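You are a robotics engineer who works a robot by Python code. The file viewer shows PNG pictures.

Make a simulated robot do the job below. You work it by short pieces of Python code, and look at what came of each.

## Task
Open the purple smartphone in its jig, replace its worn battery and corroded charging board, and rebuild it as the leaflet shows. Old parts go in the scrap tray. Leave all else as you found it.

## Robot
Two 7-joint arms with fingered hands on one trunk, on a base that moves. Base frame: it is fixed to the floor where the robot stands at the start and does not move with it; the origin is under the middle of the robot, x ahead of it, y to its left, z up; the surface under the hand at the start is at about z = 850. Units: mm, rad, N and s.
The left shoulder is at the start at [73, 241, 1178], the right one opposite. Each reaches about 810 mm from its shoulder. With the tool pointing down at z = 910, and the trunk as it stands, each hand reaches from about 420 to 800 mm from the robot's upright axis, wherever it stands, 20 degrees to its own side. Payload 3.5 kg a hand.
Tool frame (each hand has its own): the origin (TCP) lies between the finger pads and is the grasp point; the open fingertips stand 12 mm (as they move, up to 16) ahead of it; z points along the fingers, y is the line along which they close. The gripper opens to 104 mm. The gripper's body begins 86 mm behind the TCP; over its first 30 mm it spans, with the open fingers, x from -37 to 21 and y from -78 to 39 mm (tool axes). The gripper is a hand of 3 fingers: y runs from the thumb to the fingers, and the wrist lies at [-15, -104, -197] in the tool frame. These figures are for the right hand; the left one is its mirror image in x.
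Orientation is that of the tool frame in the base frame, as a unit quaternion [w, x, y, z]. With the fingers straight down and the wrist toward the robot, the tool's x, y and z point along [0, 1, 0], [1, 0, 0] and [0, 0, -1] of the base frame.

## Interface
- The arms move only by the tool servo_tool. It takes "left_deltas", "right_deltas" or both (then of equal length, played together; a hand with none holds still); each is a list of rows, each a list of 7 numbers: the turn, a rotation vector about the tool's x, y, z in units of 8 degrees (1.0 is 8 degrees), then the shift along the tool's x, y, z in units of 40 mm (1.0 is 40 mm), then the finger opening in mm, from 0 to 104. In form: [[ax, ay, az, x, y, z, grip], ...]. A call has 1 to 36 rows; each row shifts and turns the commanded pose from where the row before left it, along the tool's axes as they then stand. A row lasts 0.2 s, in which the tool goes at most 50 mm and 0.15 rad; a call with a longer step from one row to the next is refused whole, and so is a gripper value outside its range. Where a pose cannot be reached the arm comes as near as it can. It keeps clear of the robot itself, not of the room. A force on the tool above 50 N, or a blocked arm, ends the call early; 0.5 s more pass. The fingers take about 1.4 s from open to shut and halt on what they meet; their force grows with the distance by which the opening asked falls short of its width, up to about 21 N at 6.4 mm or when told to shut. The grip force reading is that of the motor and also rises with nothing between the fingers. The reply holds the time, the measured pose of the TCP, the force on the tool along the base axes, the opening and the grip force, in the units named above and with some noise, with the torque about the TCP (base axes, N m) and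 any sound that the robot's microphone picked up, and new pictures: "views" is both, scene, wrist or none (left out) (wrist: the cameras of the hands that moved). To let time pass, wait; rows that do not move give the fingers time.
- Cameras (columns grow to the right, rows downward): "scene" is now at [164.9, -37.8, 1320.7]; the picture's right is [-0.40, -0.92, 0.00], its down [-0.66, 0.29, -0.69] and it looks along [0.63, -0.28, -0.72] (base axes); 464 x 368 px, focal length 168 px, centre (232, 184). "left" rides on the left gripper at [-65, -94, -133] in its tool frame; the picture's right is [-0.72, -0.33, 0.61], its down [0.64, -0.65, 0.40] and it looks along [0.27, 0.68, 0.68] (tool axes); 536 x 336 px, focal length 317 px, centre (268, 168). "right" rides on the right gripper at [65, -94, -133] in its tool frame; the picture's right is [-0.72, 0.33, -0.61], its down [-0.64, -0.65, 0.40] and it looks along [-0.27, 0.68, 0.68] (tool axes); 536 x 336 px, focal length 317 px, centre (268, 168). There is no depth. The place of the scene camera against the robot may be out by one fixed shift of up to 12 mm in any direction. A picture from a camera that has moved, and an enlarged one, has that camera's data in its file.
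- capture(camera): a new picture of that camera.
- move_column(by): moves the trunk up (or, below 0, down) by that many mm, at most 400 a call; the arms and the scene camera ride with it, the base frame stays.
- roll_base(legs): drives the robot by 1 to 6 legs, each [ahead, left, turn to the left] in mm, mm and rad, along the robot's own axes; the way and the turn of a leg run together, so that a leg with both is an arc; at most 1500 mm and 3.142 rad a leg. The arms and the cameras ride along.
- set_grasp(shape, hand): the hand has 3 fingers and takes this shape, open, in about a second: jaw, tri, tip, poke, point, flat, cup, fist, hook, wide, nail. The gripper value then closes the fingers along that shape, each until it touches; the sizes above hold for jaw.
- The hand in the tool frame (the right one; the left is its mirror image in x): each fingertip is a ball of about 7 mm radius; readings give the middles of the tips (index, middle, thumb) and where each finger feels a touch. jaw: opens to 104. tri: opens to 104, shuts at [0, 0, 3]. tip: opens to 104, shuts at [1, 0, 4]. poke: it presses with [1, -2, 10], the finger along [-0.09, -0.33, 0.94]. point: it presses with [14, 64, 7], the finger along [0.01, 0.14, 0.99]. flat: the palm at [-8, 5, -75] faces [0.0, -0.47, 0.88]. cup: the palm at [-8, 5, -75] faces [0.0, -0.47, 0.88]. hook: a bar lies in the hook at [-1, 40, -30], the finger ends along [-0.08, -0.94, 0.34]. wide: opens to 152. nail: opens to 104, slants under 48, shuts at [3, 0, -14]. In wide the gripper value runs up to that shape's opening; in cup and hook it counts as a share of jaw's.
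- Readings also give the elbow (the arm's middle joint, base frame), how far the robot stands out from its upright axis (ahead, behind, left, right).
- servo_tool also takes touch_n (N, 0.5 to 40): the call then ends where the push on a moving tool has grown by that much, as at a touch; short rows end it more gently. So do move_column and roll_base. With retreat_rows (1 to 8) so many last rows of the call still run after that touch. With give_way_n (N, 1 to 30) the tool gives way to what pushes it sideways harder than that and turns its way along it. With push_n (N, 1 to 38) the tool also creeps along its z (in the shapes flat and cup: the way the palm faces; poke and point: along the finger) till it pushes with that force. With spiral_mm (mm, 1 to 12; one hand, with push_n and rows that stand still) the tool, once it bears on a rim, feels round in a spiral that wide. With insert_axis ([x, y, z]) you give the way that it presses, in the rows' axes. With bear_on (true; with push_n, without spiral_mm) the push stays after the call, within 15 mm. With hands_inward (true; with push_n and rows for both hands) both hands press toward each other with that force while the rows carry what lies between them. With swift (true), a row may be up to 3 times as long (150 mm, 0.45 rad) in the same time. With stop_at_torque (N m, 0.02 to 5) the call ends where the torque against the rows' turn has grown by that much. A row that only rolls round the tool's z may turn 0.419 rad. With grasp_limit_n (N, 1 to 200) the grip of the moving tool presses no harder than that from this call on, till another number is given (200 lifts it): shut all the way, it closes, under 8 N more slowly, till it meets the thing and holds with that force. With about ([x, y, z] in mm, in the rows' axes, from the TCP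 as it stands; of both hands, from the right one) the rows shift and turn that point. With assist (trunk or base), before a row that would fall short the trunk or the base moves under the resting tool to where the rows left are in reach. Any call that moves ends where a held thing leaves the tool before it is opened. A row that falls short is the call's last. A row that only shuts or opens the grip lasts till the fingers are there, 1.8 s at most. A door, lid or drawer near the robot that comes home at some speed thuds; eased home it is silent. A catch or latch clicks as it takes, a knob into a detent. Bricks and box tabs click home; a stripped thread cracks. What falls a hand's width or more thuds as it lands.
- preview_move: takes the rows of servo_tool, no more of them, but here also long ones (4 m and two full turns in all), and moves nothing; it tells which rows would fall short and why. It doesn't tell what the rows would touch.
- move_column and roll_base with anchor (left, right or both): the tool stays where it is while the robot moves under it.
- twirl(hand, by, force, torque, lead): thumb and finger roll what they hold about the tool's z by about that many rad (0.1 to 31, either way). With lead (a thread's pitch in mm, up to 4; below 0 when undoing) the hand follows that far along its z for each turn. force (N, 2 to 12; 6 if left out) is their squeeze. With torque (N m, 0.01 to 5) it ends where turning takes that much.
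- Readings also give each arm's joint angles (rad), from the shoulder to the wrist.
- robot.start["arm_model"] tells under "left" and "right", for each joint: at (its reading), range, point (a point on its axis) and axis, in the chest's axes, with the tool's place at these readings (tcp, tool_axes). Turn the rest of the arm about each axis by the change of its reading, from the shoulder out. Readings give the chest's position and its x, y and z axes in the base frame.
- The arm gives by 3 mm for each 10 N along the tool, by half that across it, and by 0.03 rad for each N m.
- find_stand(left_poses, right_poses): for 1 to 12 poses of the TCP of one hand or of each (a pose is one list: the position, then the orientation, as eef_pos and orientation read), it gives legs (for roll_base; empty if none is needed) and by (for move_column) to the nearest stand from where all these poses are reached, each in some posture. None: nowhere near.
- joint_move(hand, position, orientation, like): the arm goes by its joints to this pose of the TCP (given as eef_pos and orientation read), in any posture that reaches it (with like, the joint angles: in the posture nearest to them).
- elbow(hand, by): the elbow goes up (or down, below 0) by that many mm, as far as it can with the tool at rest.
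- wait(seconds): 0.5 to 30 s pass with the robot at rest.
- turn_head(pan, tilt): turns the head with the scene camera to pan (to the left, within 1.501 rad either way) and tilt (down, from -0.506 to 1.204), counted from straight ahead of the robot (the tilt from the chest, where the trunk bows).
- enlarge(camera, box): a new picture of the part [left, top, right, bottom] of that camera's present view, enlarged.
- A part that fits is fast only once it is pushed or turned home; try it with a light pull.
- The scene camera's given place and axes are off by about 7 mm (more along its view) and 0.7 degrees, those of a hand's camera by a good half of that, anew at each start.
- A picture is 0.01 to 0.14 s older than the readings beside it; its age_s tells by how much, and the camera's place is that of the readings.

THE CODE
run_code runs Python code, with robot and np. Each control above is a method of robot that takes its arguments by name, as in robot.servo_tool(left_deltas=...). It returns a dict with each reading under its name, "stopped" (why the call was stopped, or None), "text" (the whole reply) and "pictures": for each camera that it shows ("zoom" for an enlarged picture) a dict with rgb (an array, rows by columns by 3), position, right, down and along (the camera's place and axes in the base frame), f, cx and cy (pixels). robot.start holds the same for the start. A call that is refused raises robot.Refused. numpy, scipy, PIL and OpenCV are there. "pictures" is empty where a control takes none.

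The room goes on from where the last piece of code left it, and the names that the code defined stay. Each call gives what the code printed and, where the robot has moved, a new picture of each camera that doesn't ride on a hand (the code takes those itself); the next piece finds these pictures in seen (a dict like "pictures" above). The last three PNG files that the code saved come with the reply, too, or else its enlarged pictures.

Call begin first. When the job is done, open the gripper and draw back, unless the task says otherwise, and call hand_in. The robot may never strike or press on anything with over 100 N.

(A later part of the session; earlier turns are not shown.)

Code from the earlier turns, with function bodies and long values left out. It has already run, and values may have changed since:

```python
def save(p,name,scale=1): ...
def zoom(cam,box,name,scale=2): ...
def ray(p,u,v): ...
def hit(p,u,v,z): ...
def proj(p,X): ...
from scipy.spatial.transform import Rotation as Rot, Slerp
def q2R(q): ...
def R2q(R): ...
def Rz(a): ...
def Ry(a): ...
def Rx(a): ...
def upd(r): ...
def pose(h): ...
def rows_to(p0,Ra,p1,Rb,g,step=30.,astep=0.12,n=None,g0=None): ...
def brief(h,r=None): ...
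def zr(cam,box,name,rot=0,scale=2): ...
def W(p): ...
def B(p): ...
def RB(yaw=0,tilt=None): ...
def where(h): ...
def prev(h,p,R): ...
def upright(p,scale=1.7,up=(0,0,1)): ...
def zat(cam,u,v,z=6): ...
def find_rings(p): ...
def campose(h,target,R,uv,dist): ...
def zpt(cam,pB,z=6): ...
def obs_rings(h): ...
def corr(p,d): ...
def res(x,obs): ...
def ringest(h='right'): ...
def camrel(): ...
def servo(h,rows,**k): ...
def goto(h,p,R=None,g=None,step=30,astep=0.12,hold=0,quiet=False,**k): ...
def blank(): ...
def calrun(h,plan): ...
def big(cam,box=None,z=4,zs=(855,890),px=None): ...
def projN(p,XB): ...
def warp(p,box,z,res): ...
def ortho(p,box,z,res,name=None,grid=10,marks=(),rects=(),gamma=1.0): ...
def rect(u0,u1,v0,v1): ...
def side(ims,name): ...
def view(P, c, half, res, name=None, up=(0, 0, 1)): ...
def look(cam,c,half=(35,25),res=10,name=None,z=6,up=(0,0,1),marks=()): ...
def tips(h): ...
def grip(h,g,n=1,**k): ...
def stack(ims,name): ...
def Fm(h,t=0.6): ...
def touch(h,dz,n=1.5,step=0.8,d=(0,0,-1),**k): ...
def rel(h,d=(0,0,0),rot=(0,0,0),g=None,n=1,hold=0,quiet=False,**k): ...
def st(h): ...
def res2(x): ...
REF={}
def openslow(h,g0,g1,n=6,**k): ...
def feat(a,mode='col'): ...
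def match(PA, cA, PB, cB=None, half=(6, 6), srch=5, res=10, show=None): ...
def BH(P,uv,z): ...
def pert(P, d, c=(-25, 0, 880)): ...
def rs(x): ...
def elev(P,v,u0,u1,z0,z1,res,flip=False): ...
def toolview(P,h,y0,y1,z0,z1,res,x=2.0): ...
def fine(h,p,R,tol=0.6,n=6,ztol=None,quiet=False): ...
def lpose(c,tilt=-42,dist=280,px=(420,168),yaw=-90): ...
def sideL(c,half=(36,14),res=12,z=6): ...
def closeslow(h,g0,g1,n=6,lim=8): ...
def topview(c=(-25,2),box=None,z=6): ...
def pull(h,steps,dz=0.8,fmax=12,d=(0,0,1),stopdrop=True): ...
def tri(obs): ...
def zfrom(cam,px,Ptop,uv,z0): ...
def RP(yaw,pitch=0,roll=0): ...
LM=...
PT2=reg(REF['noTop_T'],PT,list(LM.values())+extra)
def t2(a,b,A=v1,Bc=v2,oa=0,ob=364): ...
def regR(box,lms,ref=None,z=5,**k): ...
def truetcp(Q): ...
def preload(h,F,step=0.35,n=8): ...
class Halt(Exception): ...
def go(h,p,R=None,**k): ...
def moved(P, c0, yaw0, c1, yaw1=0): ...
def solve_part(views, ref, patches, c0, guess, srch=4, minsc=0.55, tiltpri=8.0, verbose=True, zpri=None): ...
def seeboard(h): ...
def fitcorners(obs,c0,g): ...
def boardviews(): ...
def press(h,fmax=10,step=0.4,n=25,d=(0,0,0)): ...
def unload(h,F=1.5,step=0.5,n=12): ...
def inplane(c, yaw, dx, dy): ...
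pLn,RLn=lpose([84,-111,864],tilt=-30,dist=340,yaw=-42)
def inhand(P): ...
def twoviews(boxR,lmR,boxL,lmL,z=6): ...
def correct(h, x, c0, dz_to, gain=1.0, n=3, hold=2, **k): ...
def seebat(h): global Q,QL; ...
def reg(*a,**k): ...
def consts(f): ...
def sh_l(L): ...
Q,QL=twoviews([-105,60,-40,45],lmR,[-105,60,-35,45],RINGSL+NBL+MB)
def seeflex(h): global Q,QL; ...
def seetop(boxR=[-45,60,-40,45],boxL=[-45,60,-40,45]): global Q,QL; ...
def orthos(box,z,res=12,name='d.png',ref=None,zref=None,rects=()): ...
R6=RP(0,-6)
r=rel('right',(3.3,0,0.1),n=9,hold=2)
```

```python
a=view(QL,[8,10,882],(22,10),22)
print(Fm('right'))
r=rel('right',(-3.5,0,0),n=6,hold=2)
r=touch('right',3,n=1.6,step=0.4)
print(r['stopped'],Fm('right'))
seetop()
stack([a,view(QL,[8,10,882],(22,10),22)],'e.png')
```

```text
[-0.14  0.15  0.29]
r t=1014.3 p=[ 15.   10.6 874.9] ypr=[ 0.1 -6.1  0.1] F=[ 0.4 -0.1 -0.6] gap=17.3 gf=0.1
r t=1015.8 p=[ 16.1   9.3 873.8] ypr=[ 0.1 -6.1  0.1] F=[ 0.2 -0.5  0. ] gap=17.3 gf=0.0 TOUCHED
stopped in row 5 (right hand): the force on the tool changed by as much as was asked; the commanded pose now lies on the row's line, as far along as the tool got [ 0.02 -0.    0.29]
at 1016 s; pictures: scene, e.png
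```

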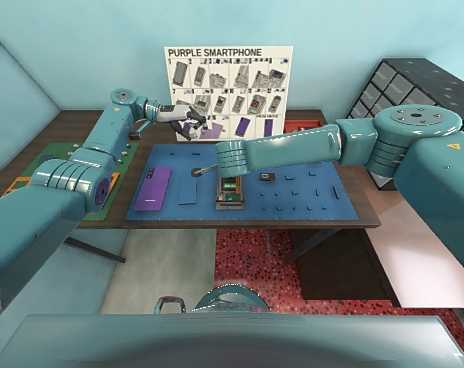

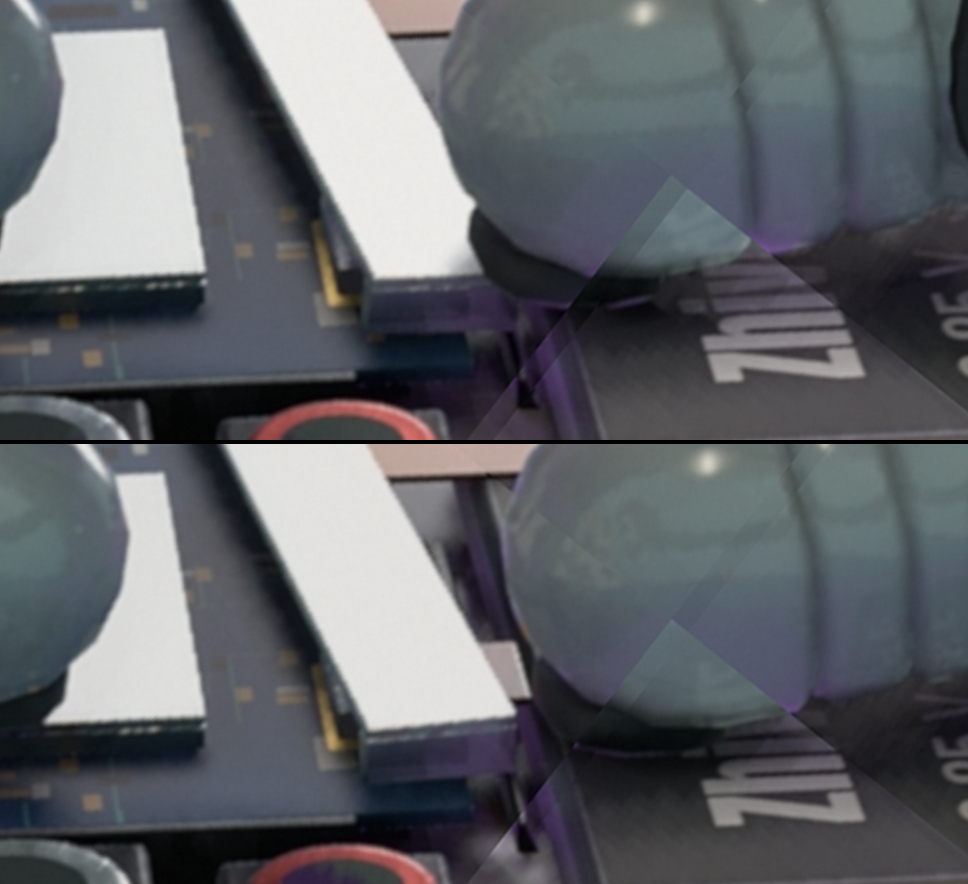

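```python
R1=RP(0,-0.7)
rel('right',(0,0,2),n=2)
go('right',[16.0,8.5,876.0],R1,step=3,astep=0.03,hold=2)
r=touch('right',5,n=1.6,step=0.5)
print(r['stopped'],Fm('right'))
seetop()
stack([view(QL,[14,10,882],(30,11),16)],'e.png')
```

```text
r t=1017.0 p=[ 15.2  10.1 874. ] ypr=[ 0.1 -6.1  0.1] F=[ 1.2  0.4 -0.3] gap=17.3 gf=0.1
r t=1018.3 p=[ 15.4   8.8 875.5] ypr=[ 0.2 -0.8 -0. ] F=[ 0.1 -0.1  0.1] gap=17.3 gf=0.1
r t=1020.9 p=[ 16.2   9.4 870.9] ypr=[ 0.2 -0.8 -0. ] F=[ 0.  -0.1  0.3] gap=16.7 gf=0.1 TOUCHED
stopped in row 10 (right hand): the force on the tool changed by as much as was asked; the commanded pose now lies on the row's line, as far along as the tool got [ 0.3  -0.15  0.43]
at 1022 s; pictures: scene, e.png
```

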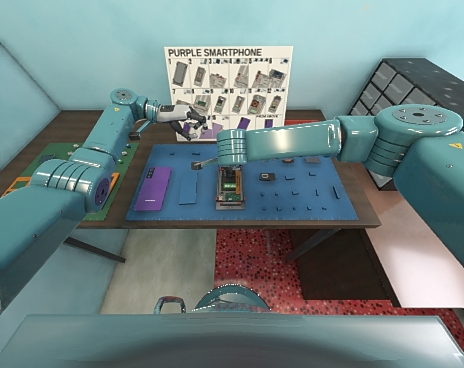

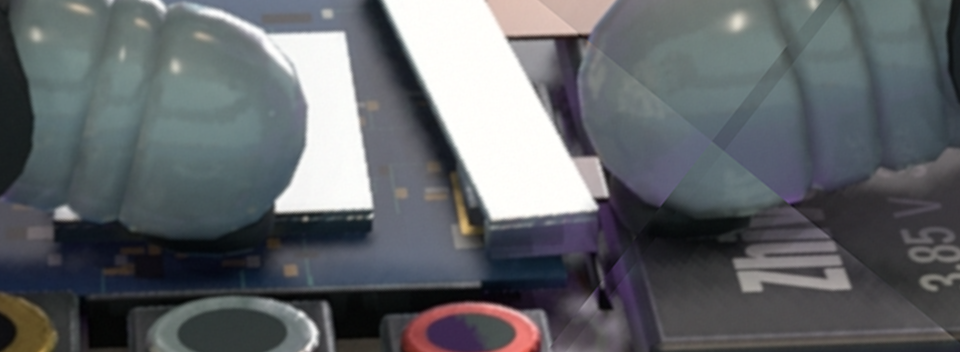

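```python
r=rel('right',(3.5,0,0.0),n=9,hold=2)
print(r['stopped'])
seetop()
orthos([2,24,-40,25],881.1,14,ref=PT2,zref=881.1)
stack([view(QL,[14,10,882],(30,11),16)],'e.png')
```

```text
r t=1023.8 p=[ 17.8   9.4 872.3] ypr=[ 0.3 -0.7  0. ] F=[-0.3 -0.  -0.1] gap=16.7 gf=0.1
None
at 1024 s; pictures: scene, d.png, e.png
```

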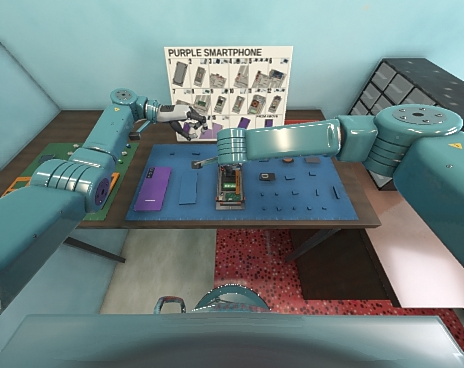

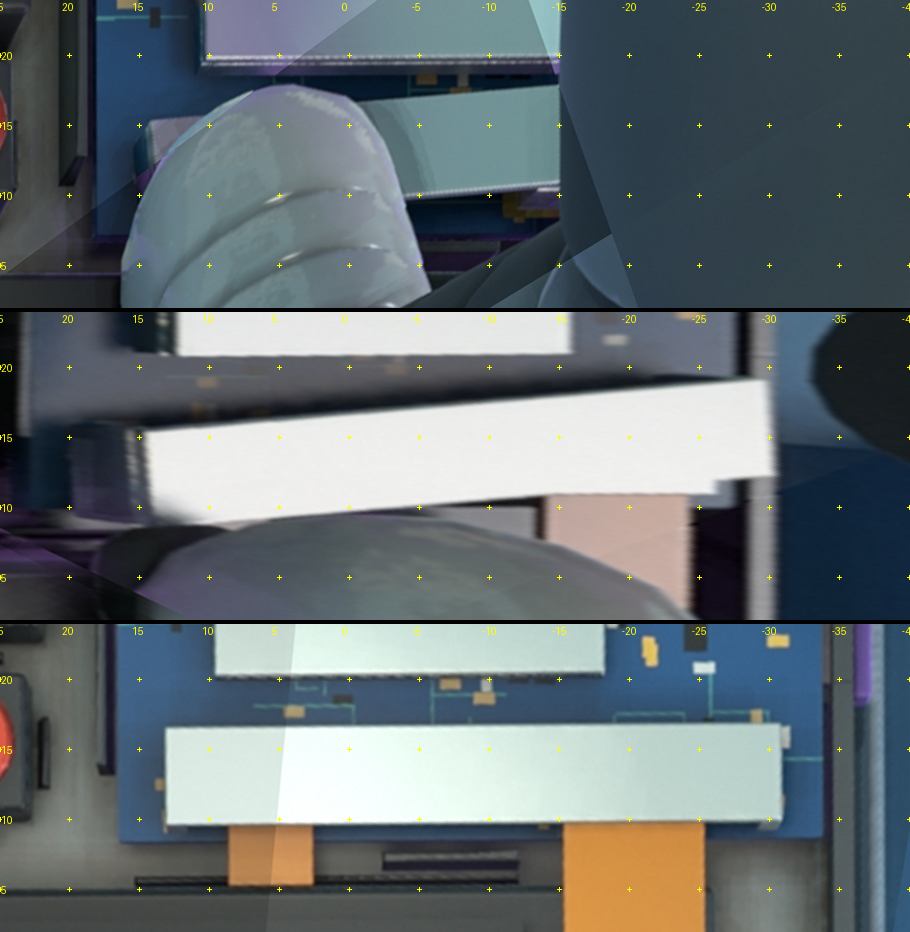

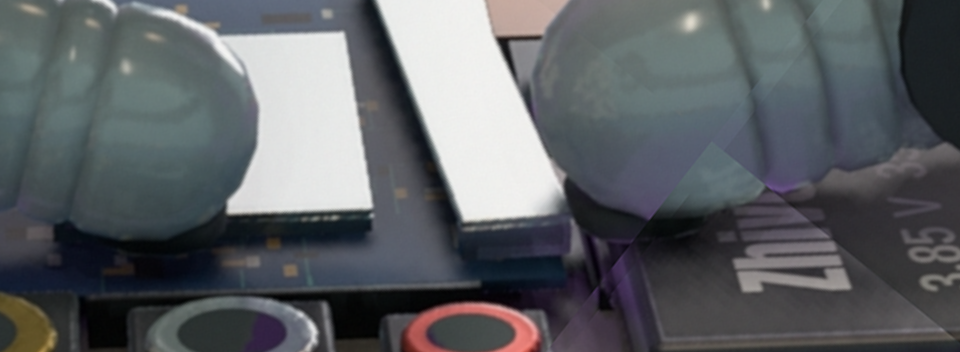

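```python
r=rel('right',(1.1,0,0.0),n=4,hold=2)
seetop()
orthos([2,24,-40,25],881.1,14,ref=PT2,zref=881.1)
```

```text
r t=1025.1 p=[ 21.1   8.8 872.9] ypr=[ 0.2 -0.6 -0.1] F=[ 0.1 -0.1 -0.2] gap=16.7 gf=0.1
at 1025 s; pictures: scene, d.png
```

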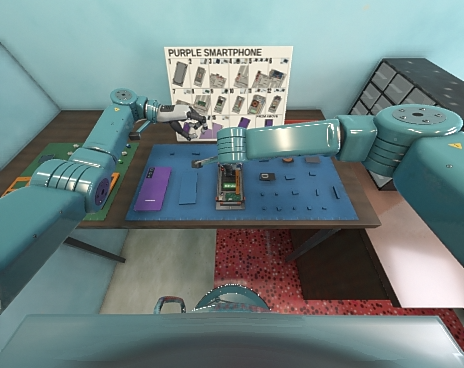

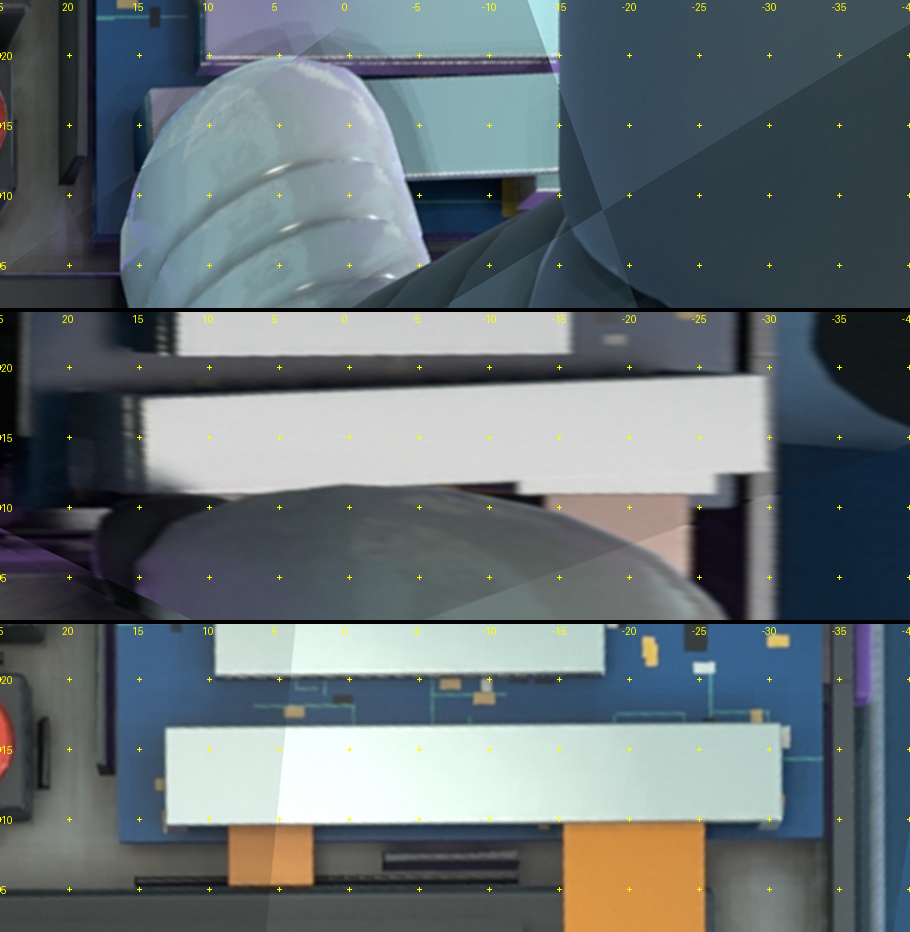

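```python
rel('right',(-1.2,0,0.5),n=2,quiet=True)
rel('right',(0,0,7),n=3,quiet=True)
R15=RP(15,0)
go('right',[13,-34.5,880],R15,step=10,quiet=True)
fine('right',[13,-34.5,876],R15,tol=0.8)
seetop()
orthos([2,32,-45,20],881.1,12)
stack([view(QL,[14,-25,882],(30,11),16)],'e.png')
```

```text
r t=1030.7 p=[ 12.9 -34.  875.8] ypr=[14.7  0.4  0.1] F=[ 0.2 -0.3  0. ] gap=16.7 gf=0.0
at 1031 s; pictures: scene, d.png, e.png
```

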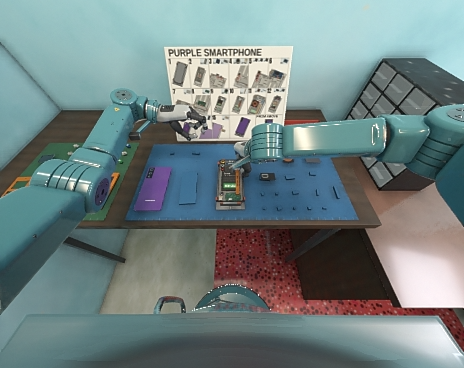

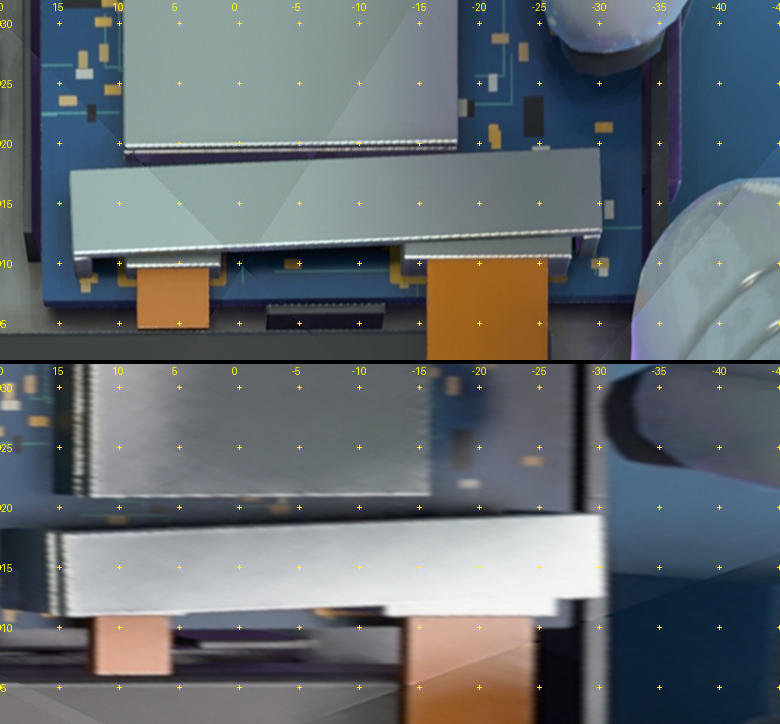

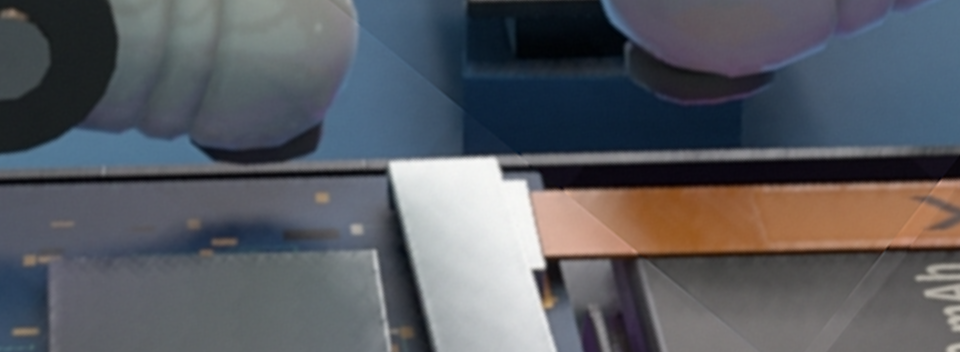

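```python
rel('right',(-2,3.3,0),n=3,hold=2,quiet=True)
r=touch('right',6,n=1.5,step=0.5)
print(r['stopped'])
rel('right',(0,0,0.4),n=1,hold=2)
print(Fm('right'))
seetop()
orthos([2,32,-45,20],881.1,12)
stack([view(QL,[14,-25,882],(30,11),16)],'e.png')
```

```text
r t=1035.2 p=[ 11.1 -31.1 870.7] ypr=[14.7  0.3 -0. ] F=[ 1.5 -1.   1.3] gap=15.8 gf=0.0 right_touch: [[5.5, 12.1, -6.3], -, -] TOUCHED
stopped in row 12 (right hand): the force on the tool changed by as much as was asked; the commanded pose now lies on the row's line, as far along as the tool got
r t=1035.9 p=[ 11.1 -31.1 870.7] ypr=[14.7  0.3 -0. ] F=[0.1 0.1 1.7] gap=15.8 gf=0.1 right_touch: [[6.1, 11.7, -6.0], -, -]
[0.58 0.15 1.98]
at 1037 s; pictures: scene, d.png, e.png
```

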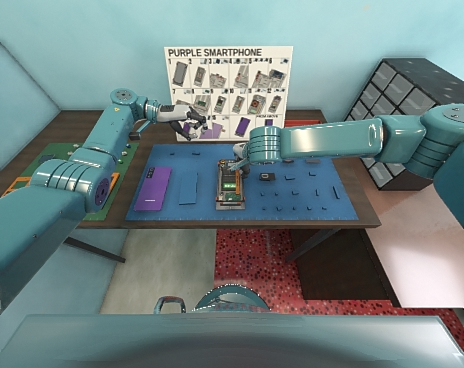

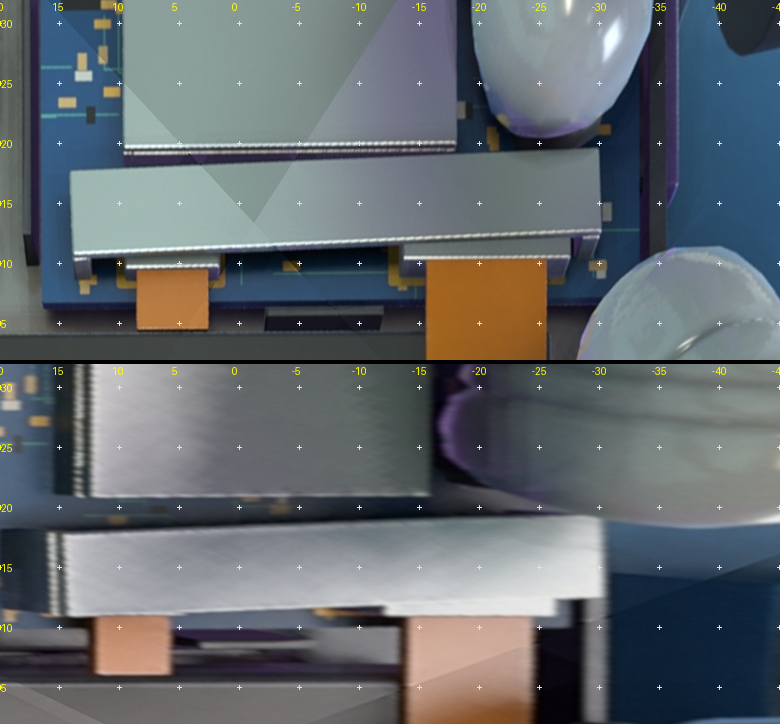

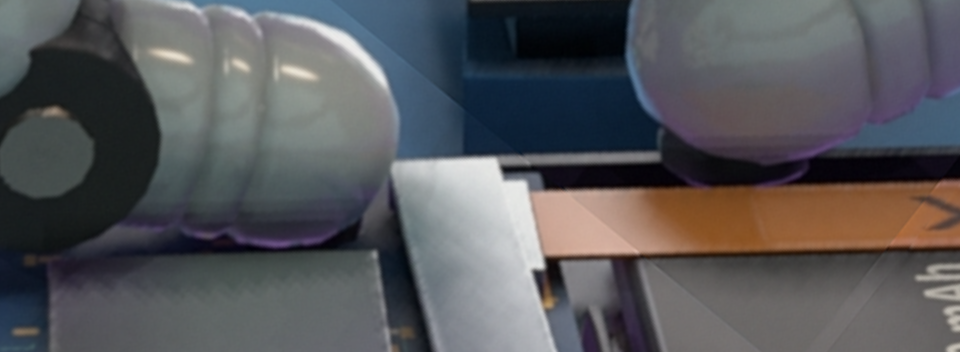

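```python
unload('right',0.5,step=0.3)
rel('right',(0,0,0.4),n=1,hold=2)
r=grip('right',11,3); st('right')
seetop()
orthos([2,32,-45,20],881.1,12)
stack([view(QL,[14,-25,882],(30,11),16)],'e.png')
```

```text
r t=1039.0 p=[ 10.5 -32.  872.7] ypr=[14.6  0.4  0.1] F=[ 0.2 -0.  -0.1] gap=16.3 gf=0.0
r t=1039.7 p=[ 10.5 -32.  872.7] ypr=[14.6  0.4  0.1] F=[-0.1 -0.6  0. ] gap=16.0 gf=0.1
r t=1041.1 p=[ 10.5 -32.  872.7] ypr=[14.6  0.4  0.1] F=[-0.1 -0.2  0.1] gap=12.4 gf=0.2
at 1041 s; pictures: scene, d.png, e.png
```

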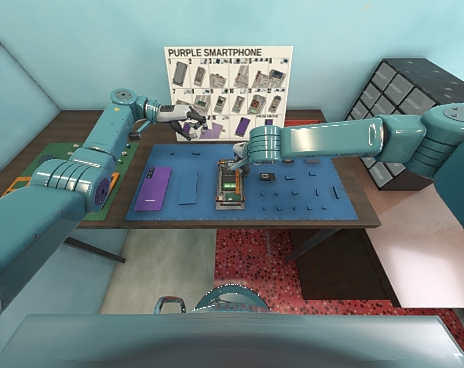

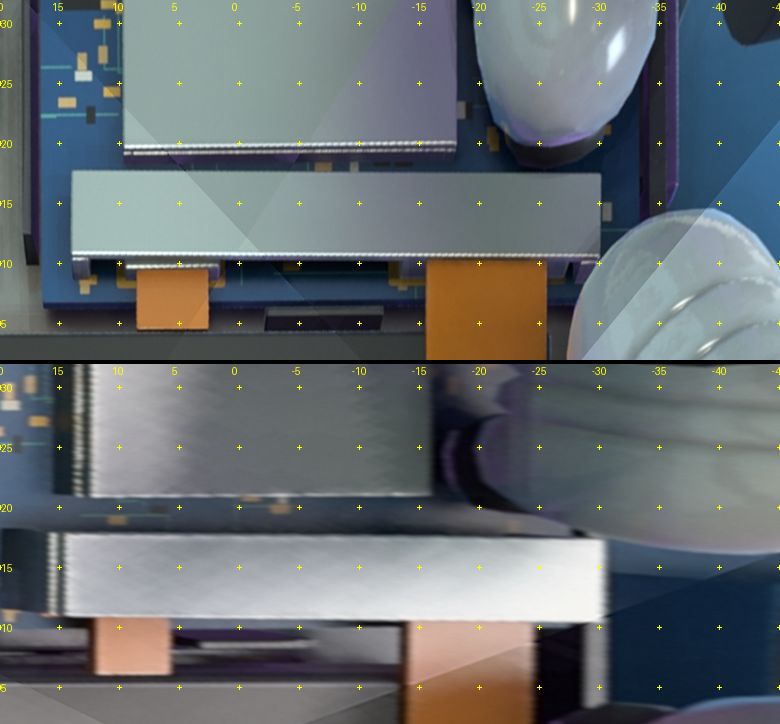

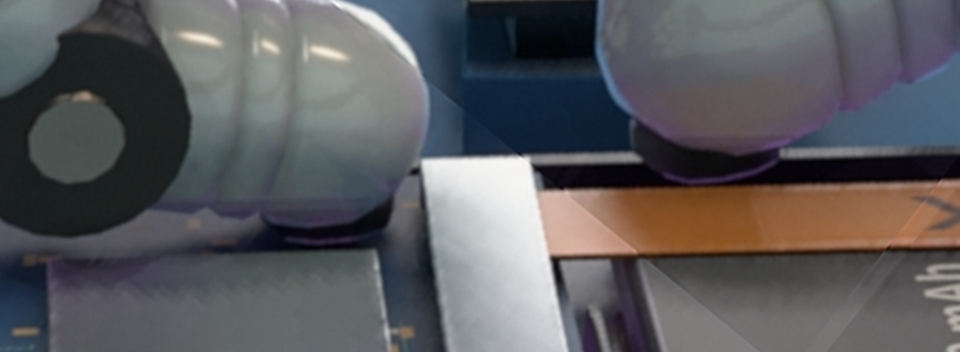

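```python
rel('right',(1,0,6),n=3,g=18,quiet=True)
R0b=RP(0,0)
go('right',[9.5,1.5,879],R0b,step=10,quiet=True)
fine('right',[9.5,1.5,876],R0b,tol=0.8)
seetop()
orthos([2,32,-45,20],881.1,12)
stack([view(QL,[14,5,882],(30,11),16)],'e.png')
```

```text
r t=1045.9 p=[  9.6   1.6 876.4] ypr=[ 0.3 -0.1  0.1] F=[-0.1 -0.3 -0.1] gap=17.4 gf=0.1
at 1046 s; pictures: scene, d.png, e.png
```

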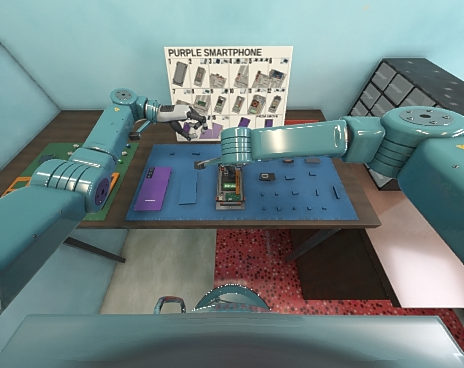

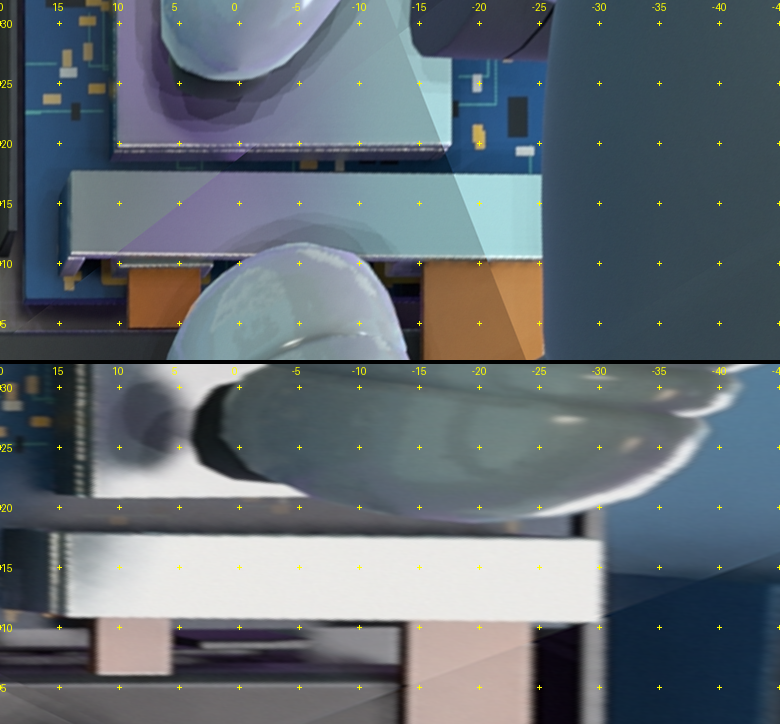

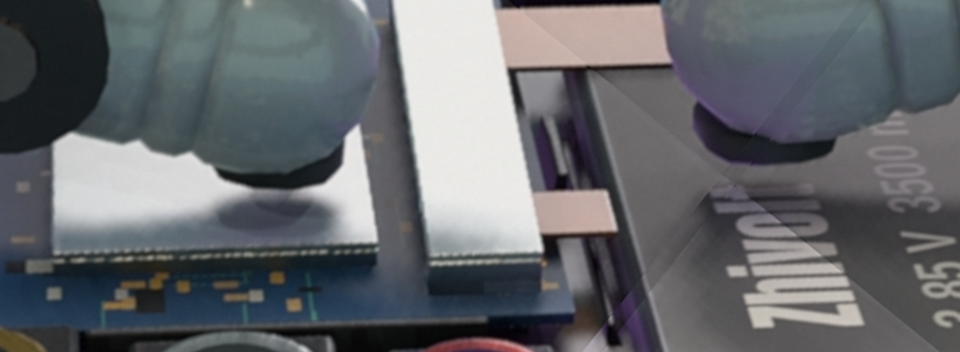

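```python
r=touch('right',5,n=1.5,step=0.5)
unload('right',0.5,step=0.25)
rows=[[0,0,0,0,0,0,g] for g in np.linspace(17,11,8)]+[[0,0,0,0,0,0,11]]*2
r=servo('right',rows) if False else None
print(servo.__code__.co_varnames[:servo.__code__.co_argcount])
r=rel('right',(0,0,0),n=1,g=11,hold=2)
seetop()
orthos([2,32,-45,20],881.1,12)
stack([view(QL,[14,5,882],(30,11),16)],'e.png')
```

```text
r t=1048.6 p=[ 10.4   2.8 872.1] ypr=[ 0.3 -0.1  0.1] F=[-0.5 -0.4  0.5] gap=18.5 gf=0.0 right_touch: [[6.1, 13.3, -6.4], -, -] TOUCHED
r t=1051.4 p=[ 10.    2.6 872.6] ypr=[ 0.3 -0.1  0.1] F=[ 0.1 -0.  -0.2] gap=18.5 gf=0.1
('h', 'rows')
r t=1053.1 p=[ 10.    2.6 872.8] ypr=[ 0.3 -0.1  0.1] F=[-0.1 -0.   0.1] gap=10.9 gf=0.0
at 1053 s; pictures: scene, d.png, e.png
```

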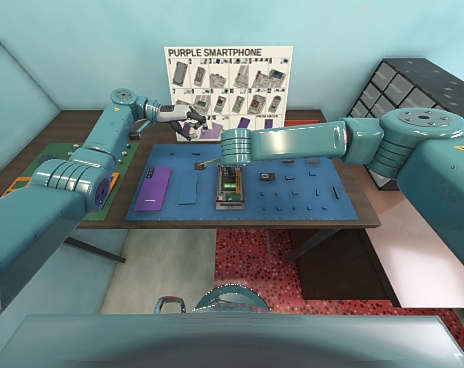

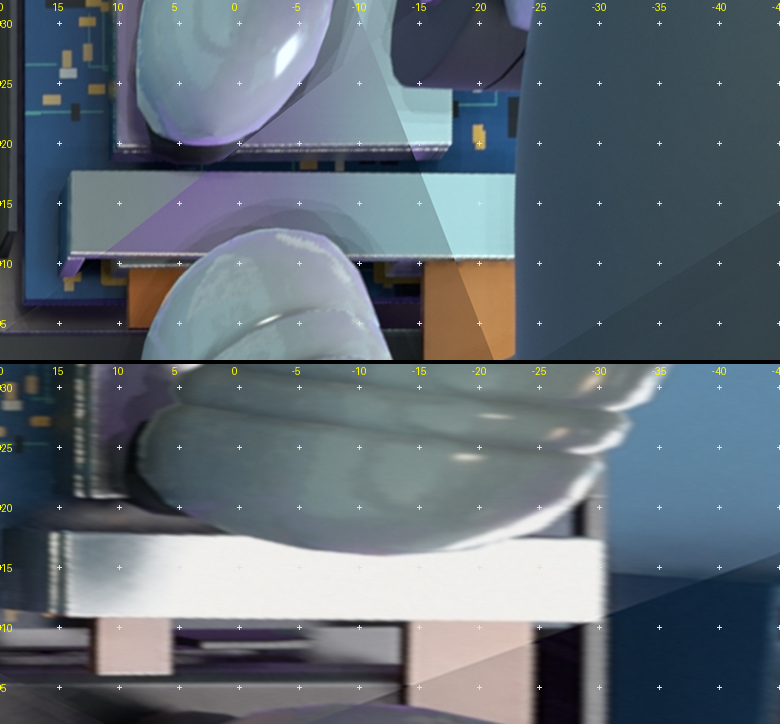

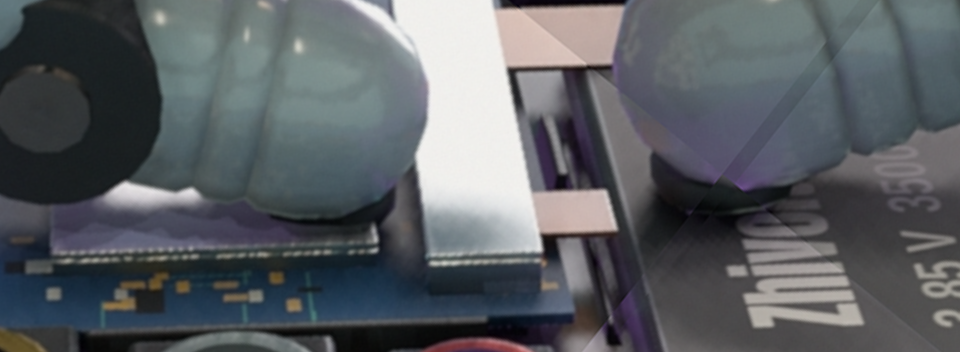

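```python
r=grip('right',7,3); st('right')
seetop()
orthos([2,24,-40,25],881.1,14,ref=PT2,zref=881.1)
```

```text
r t=1054.3 p=[ 10.1   2.7 872.9] ypr=[ 0.3 -0.1  0.1] F=[-0.  -0.   0.4] gap=8.5 gf=0.1 right_touch: [[7.1, 7.2, -6.8], -, -]
at 1054 s; pictures: scene, d.png
```

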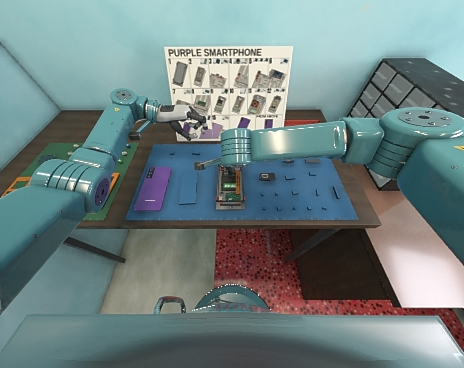

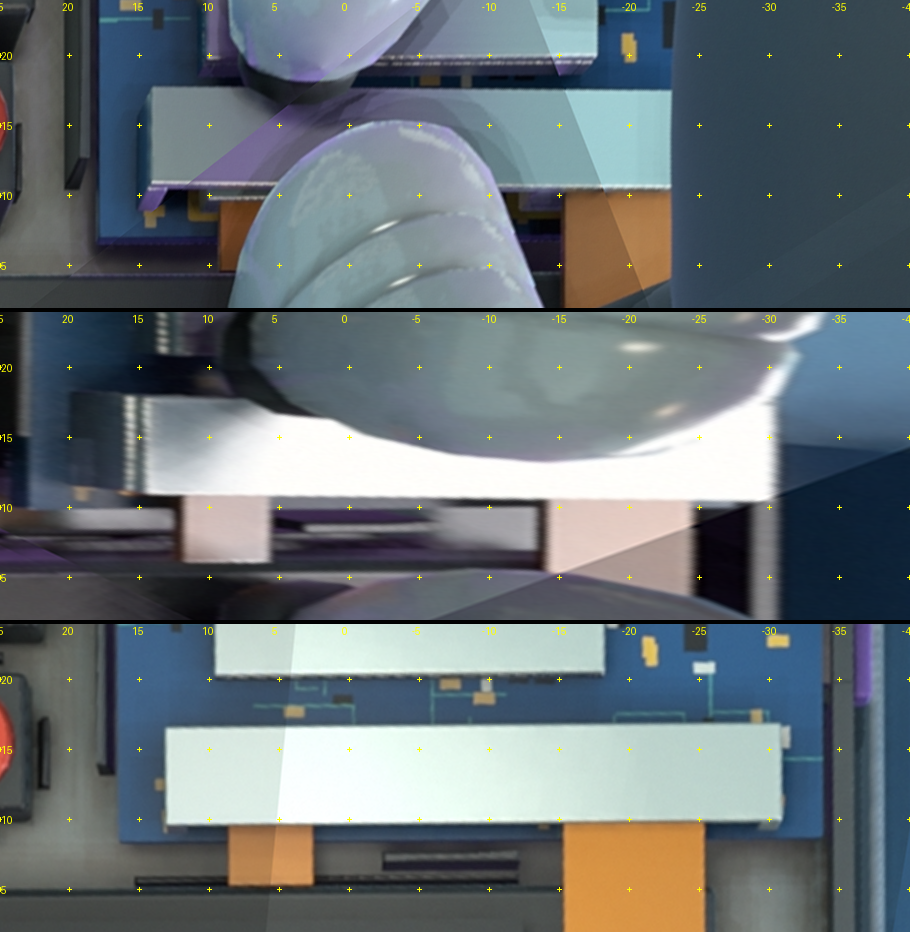

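```python
rel('right',(0.5,0,6),n=4,quiet=True)
go('right',[-1.5,-12.5,879],R0b,g=17,step=8,quiet=True)
fine('right',[-1.5,-12.5,876.5],R0b,tol=0.8)
seetop()
orthos([2,24,-40,25],881.1,14)
stack([view(QL,[10,-8,882],(30,11),16)],'e.png')
```

```text
r t=1058.2 p=[ -1.1 -13.2 876.5] ypr=[-0.2  0.1  0.1] F=[-0.1  0.3  0.1] gap=15.2 gf=0.0
at 1058 s; pictures: scene, d.png, e.png
```

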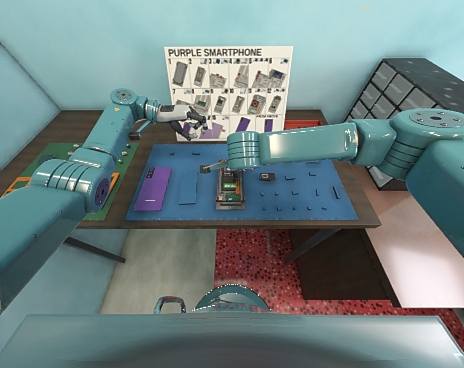

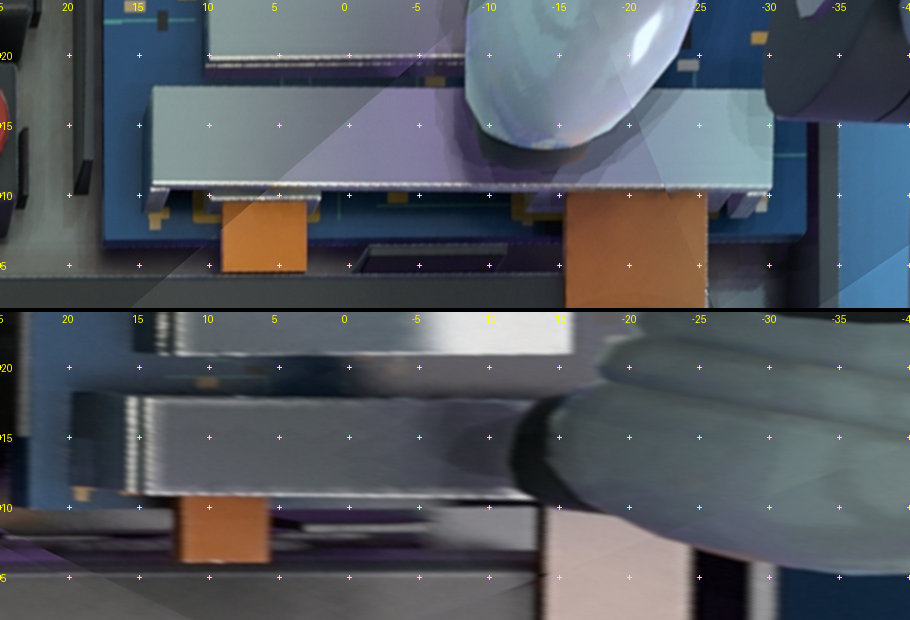

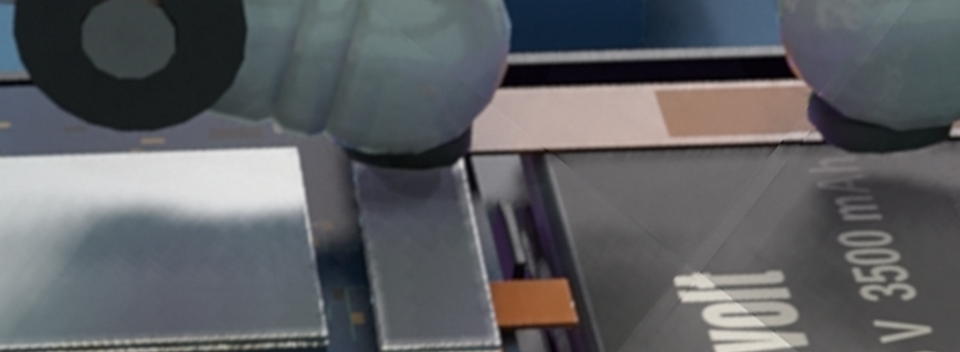

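```python
rel('right',(0,3.5,0),n=2,hold=2,quiet=True)
r=touch('right',5,n=1.5,step=0.5)
if 'heard' not in r['text']:
    press('right',fmax=7,step=0.4,n=14)
seetop()
orthos([2,24,-40,25],881.1,14)
stack([view(QL,[10,-8,882],(30,11),16)],'e.png')
```

```text
r t=1061.1 p=[ -1.4  -9.2 874.4] ypr=[-0.2  0.2  0.1] F=[ 0.4 -0.6  0.6] gap=16.4 gf=0.2 TOUCHED
r t=1063.3 p=[ -1.8  -8.7 874. ] ypr=[-0.2  0.   0.2] F=[ 0.6 -0.9  2.7] gap=16.1 gf=0.1 right_touch: [[5.2, 14.2, -6.9], -, -] heard: snap
at 1063 s; pictures: scene, d.png, e.png
```

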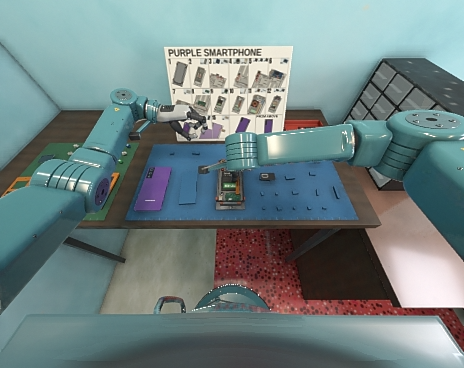

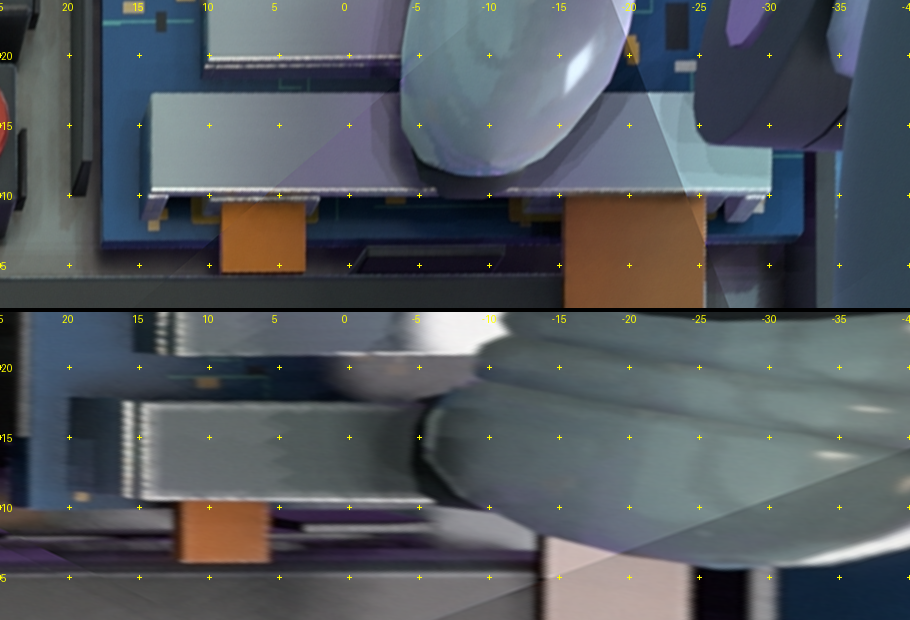

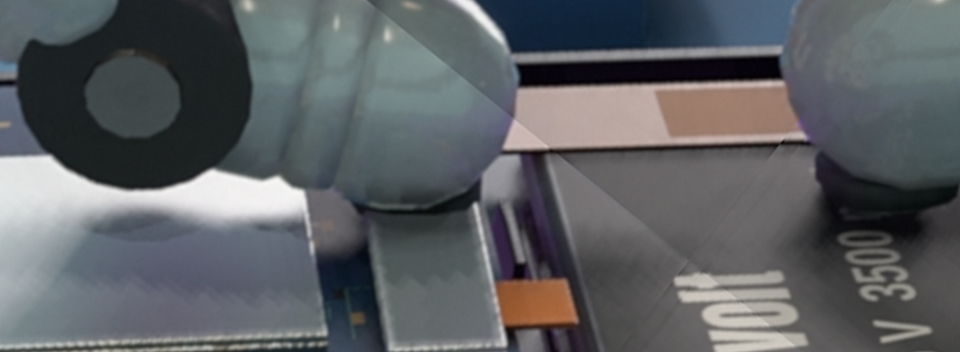

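```python
unload('right',0.8)
rel('right',(0,0,30),n=4,quiet=True)
go('left',[40,200,990],RB(-80),quiet=True)
go('left',[-60,290,1000],RB(-60),quiet=True)
go('right',[-5,-30,950],RP(10,0),quiet=True)
P=topview()
PT10=reg(P,PT2,list(LM.values()))
o=ortho(PT10,[-115,65,-45,50],881.1,6,'a.png')
PCo=topview(c=(60,-205),box=[45,125,-240,-165])
o=ortho(PCo,[50,120,-235,-170],861.2,9,'b.png',grid=5)
st('right')
```

```text
r t=1067.0 p=[ -2.8  -9.2 873.9] ypr=[-0.2  0.1  0.1] F=[ 0.  -0.2 -0.3] gap=18.1 gf=0.0
r t=1077.1 p=[  89.9 -240.3  976. ] ypr=[44.9 28.   0. ] F=[ 0.1 -0.3  0.2] gap=18.1 gf=0.1
at 1077 s; pictures: scene, a.png, b.png
```

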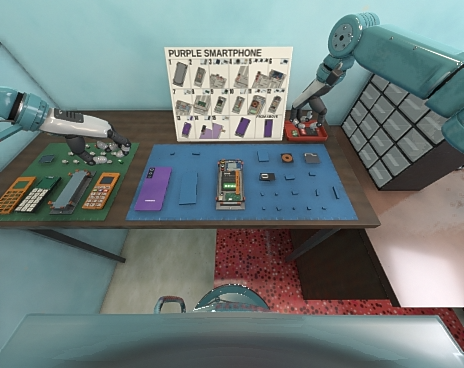

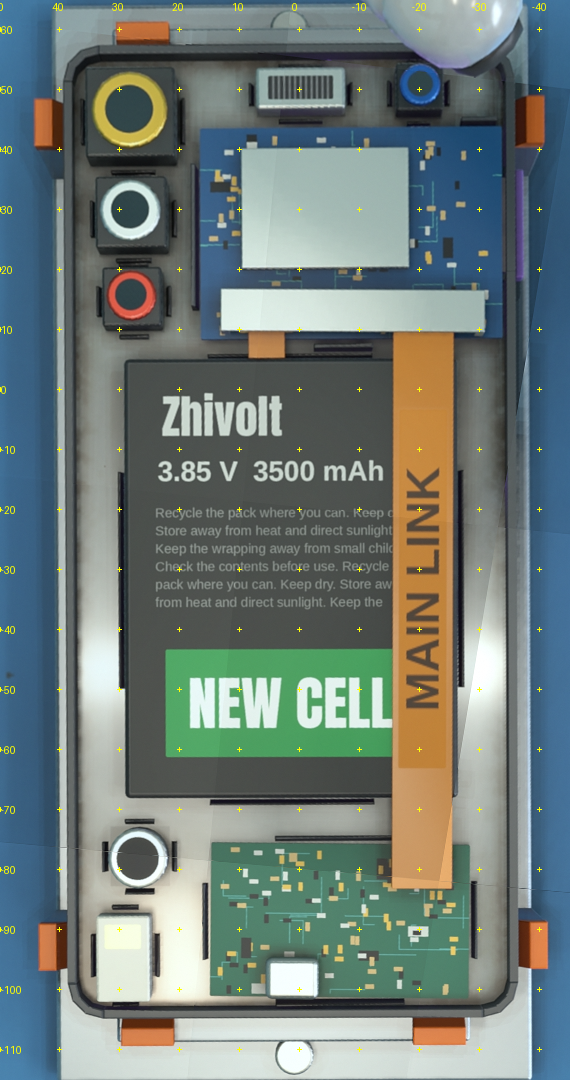

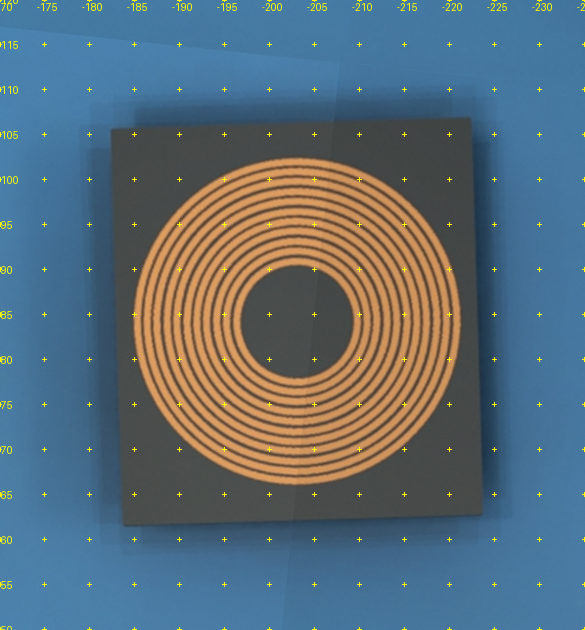

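```python
Rc=RP(1.8,0)
go('right',[84,-200,930],Rc,g=44,quiet=True)
go('right',[84.5,-200,868],Rc,g=44,step=15,hold=2)
b=look('right',[84,-203,862],(48,32),10)
b.save('a.png')
print(tips('right'))
pl,Rl=lpose([84,-203,861],tilt=-45,dist=330,yaw=-75)
print(pl); prev('left',pl,Rl)
print(REF['coil'] if not isinstance(REF['coil'],dict) else REF['coil'].keys())
```

```text
r t=1080.8 p=[  84.4 -199.6  866.7] ypr=[ 1.8 -0.2 -0.1] F=[-0.1 -0.2 -0.1] gap=43.8 gf=0.1
[array([ 113.02, -197.87,  881.09]), array([  80.62, -208.22,  915.21]), array([  54.45, -199.73,  881.5 ])]
[128.43 -30.94 928.5 ]
every row is in reach
left fingertips at the last pose, as now bent (base frame): [[763.0, -290.0, 949.0], [778.0, -252.0, 959.0], [766.0, -264.0, 926.0]]
dict_keys(['R', 'L'])
at 1081 s; pictures: scene, a.png
```

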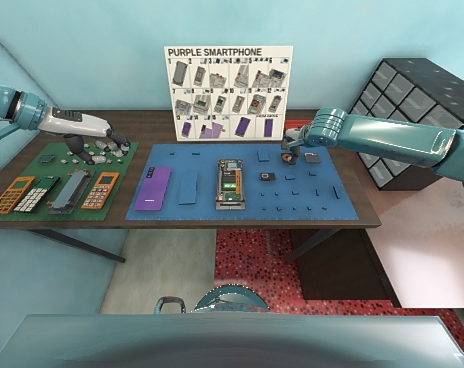

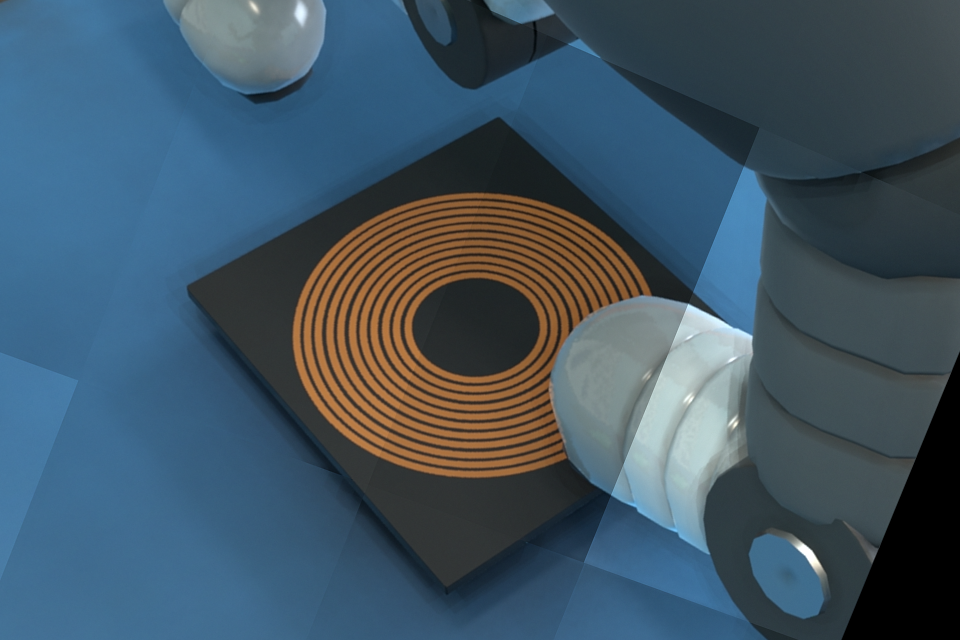

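```python
print(pLn,np.round(Rot.from_matrix(Rz(0)@np.eye(3)).as_rotvec(),2) if False else '')
pl,Rl=lpose([84,-203,861],tilt=-47,dist=335,yaw=-78)
print(pl); prev('left',pl,Rl)
```

```text
[ 38.6   48.46 974.49] 
[136.23 -26.5  924.33]
every row is in reach
left fingertips at the last pose, as now bent (base frame): [[772.0, -287.0, 946.0], [789.0, -250.0, 953.0], [776.0, -262.0, 921.0]]
at 1081 s; pictures: scene
```

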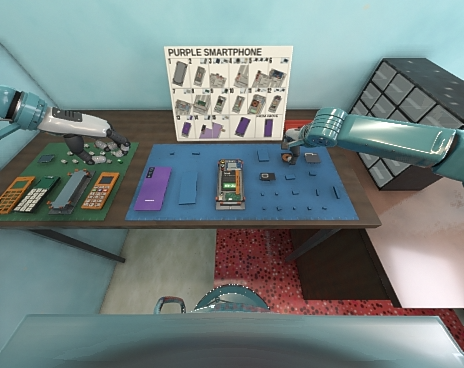

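```python
pl,Rl=lpose([84,-203,861],tilt=-46,dist=330,yaw=-70)
print(pl)
go('left',[60,120,990],RB(-70),quiet=True)
go('left',[pl[0],pl[1]+20,pl[2]+30],Rl,quiet=True)
go('left',pl,Rl,step=15,hold=1)
fine('right',[84.5,-200,858],Rc,tol=0.7)
a=sideL([84,-203,863],(45,16),11)
b=look('right',[84,-203,862],(45,30),11)
stack([a,b],'a.png')
```

```text
[112.87 -26.64 925.79]
l t=1085.7 p=[112.1 -26.7 925.2] ypr=[-69.6 -45.9  -0.3] F=[0.4 0.3 0.5] gap=19.5 gf=0.1
r t=1090.4 p=[  84.4 -200.7  857.9] ypr=[ 1.8 -0.2 -0.1] F=[ 0.2 -0.1  0.2] gap=43.8 gf=0.0
at 1090 s; pictures: scene, a.png
```

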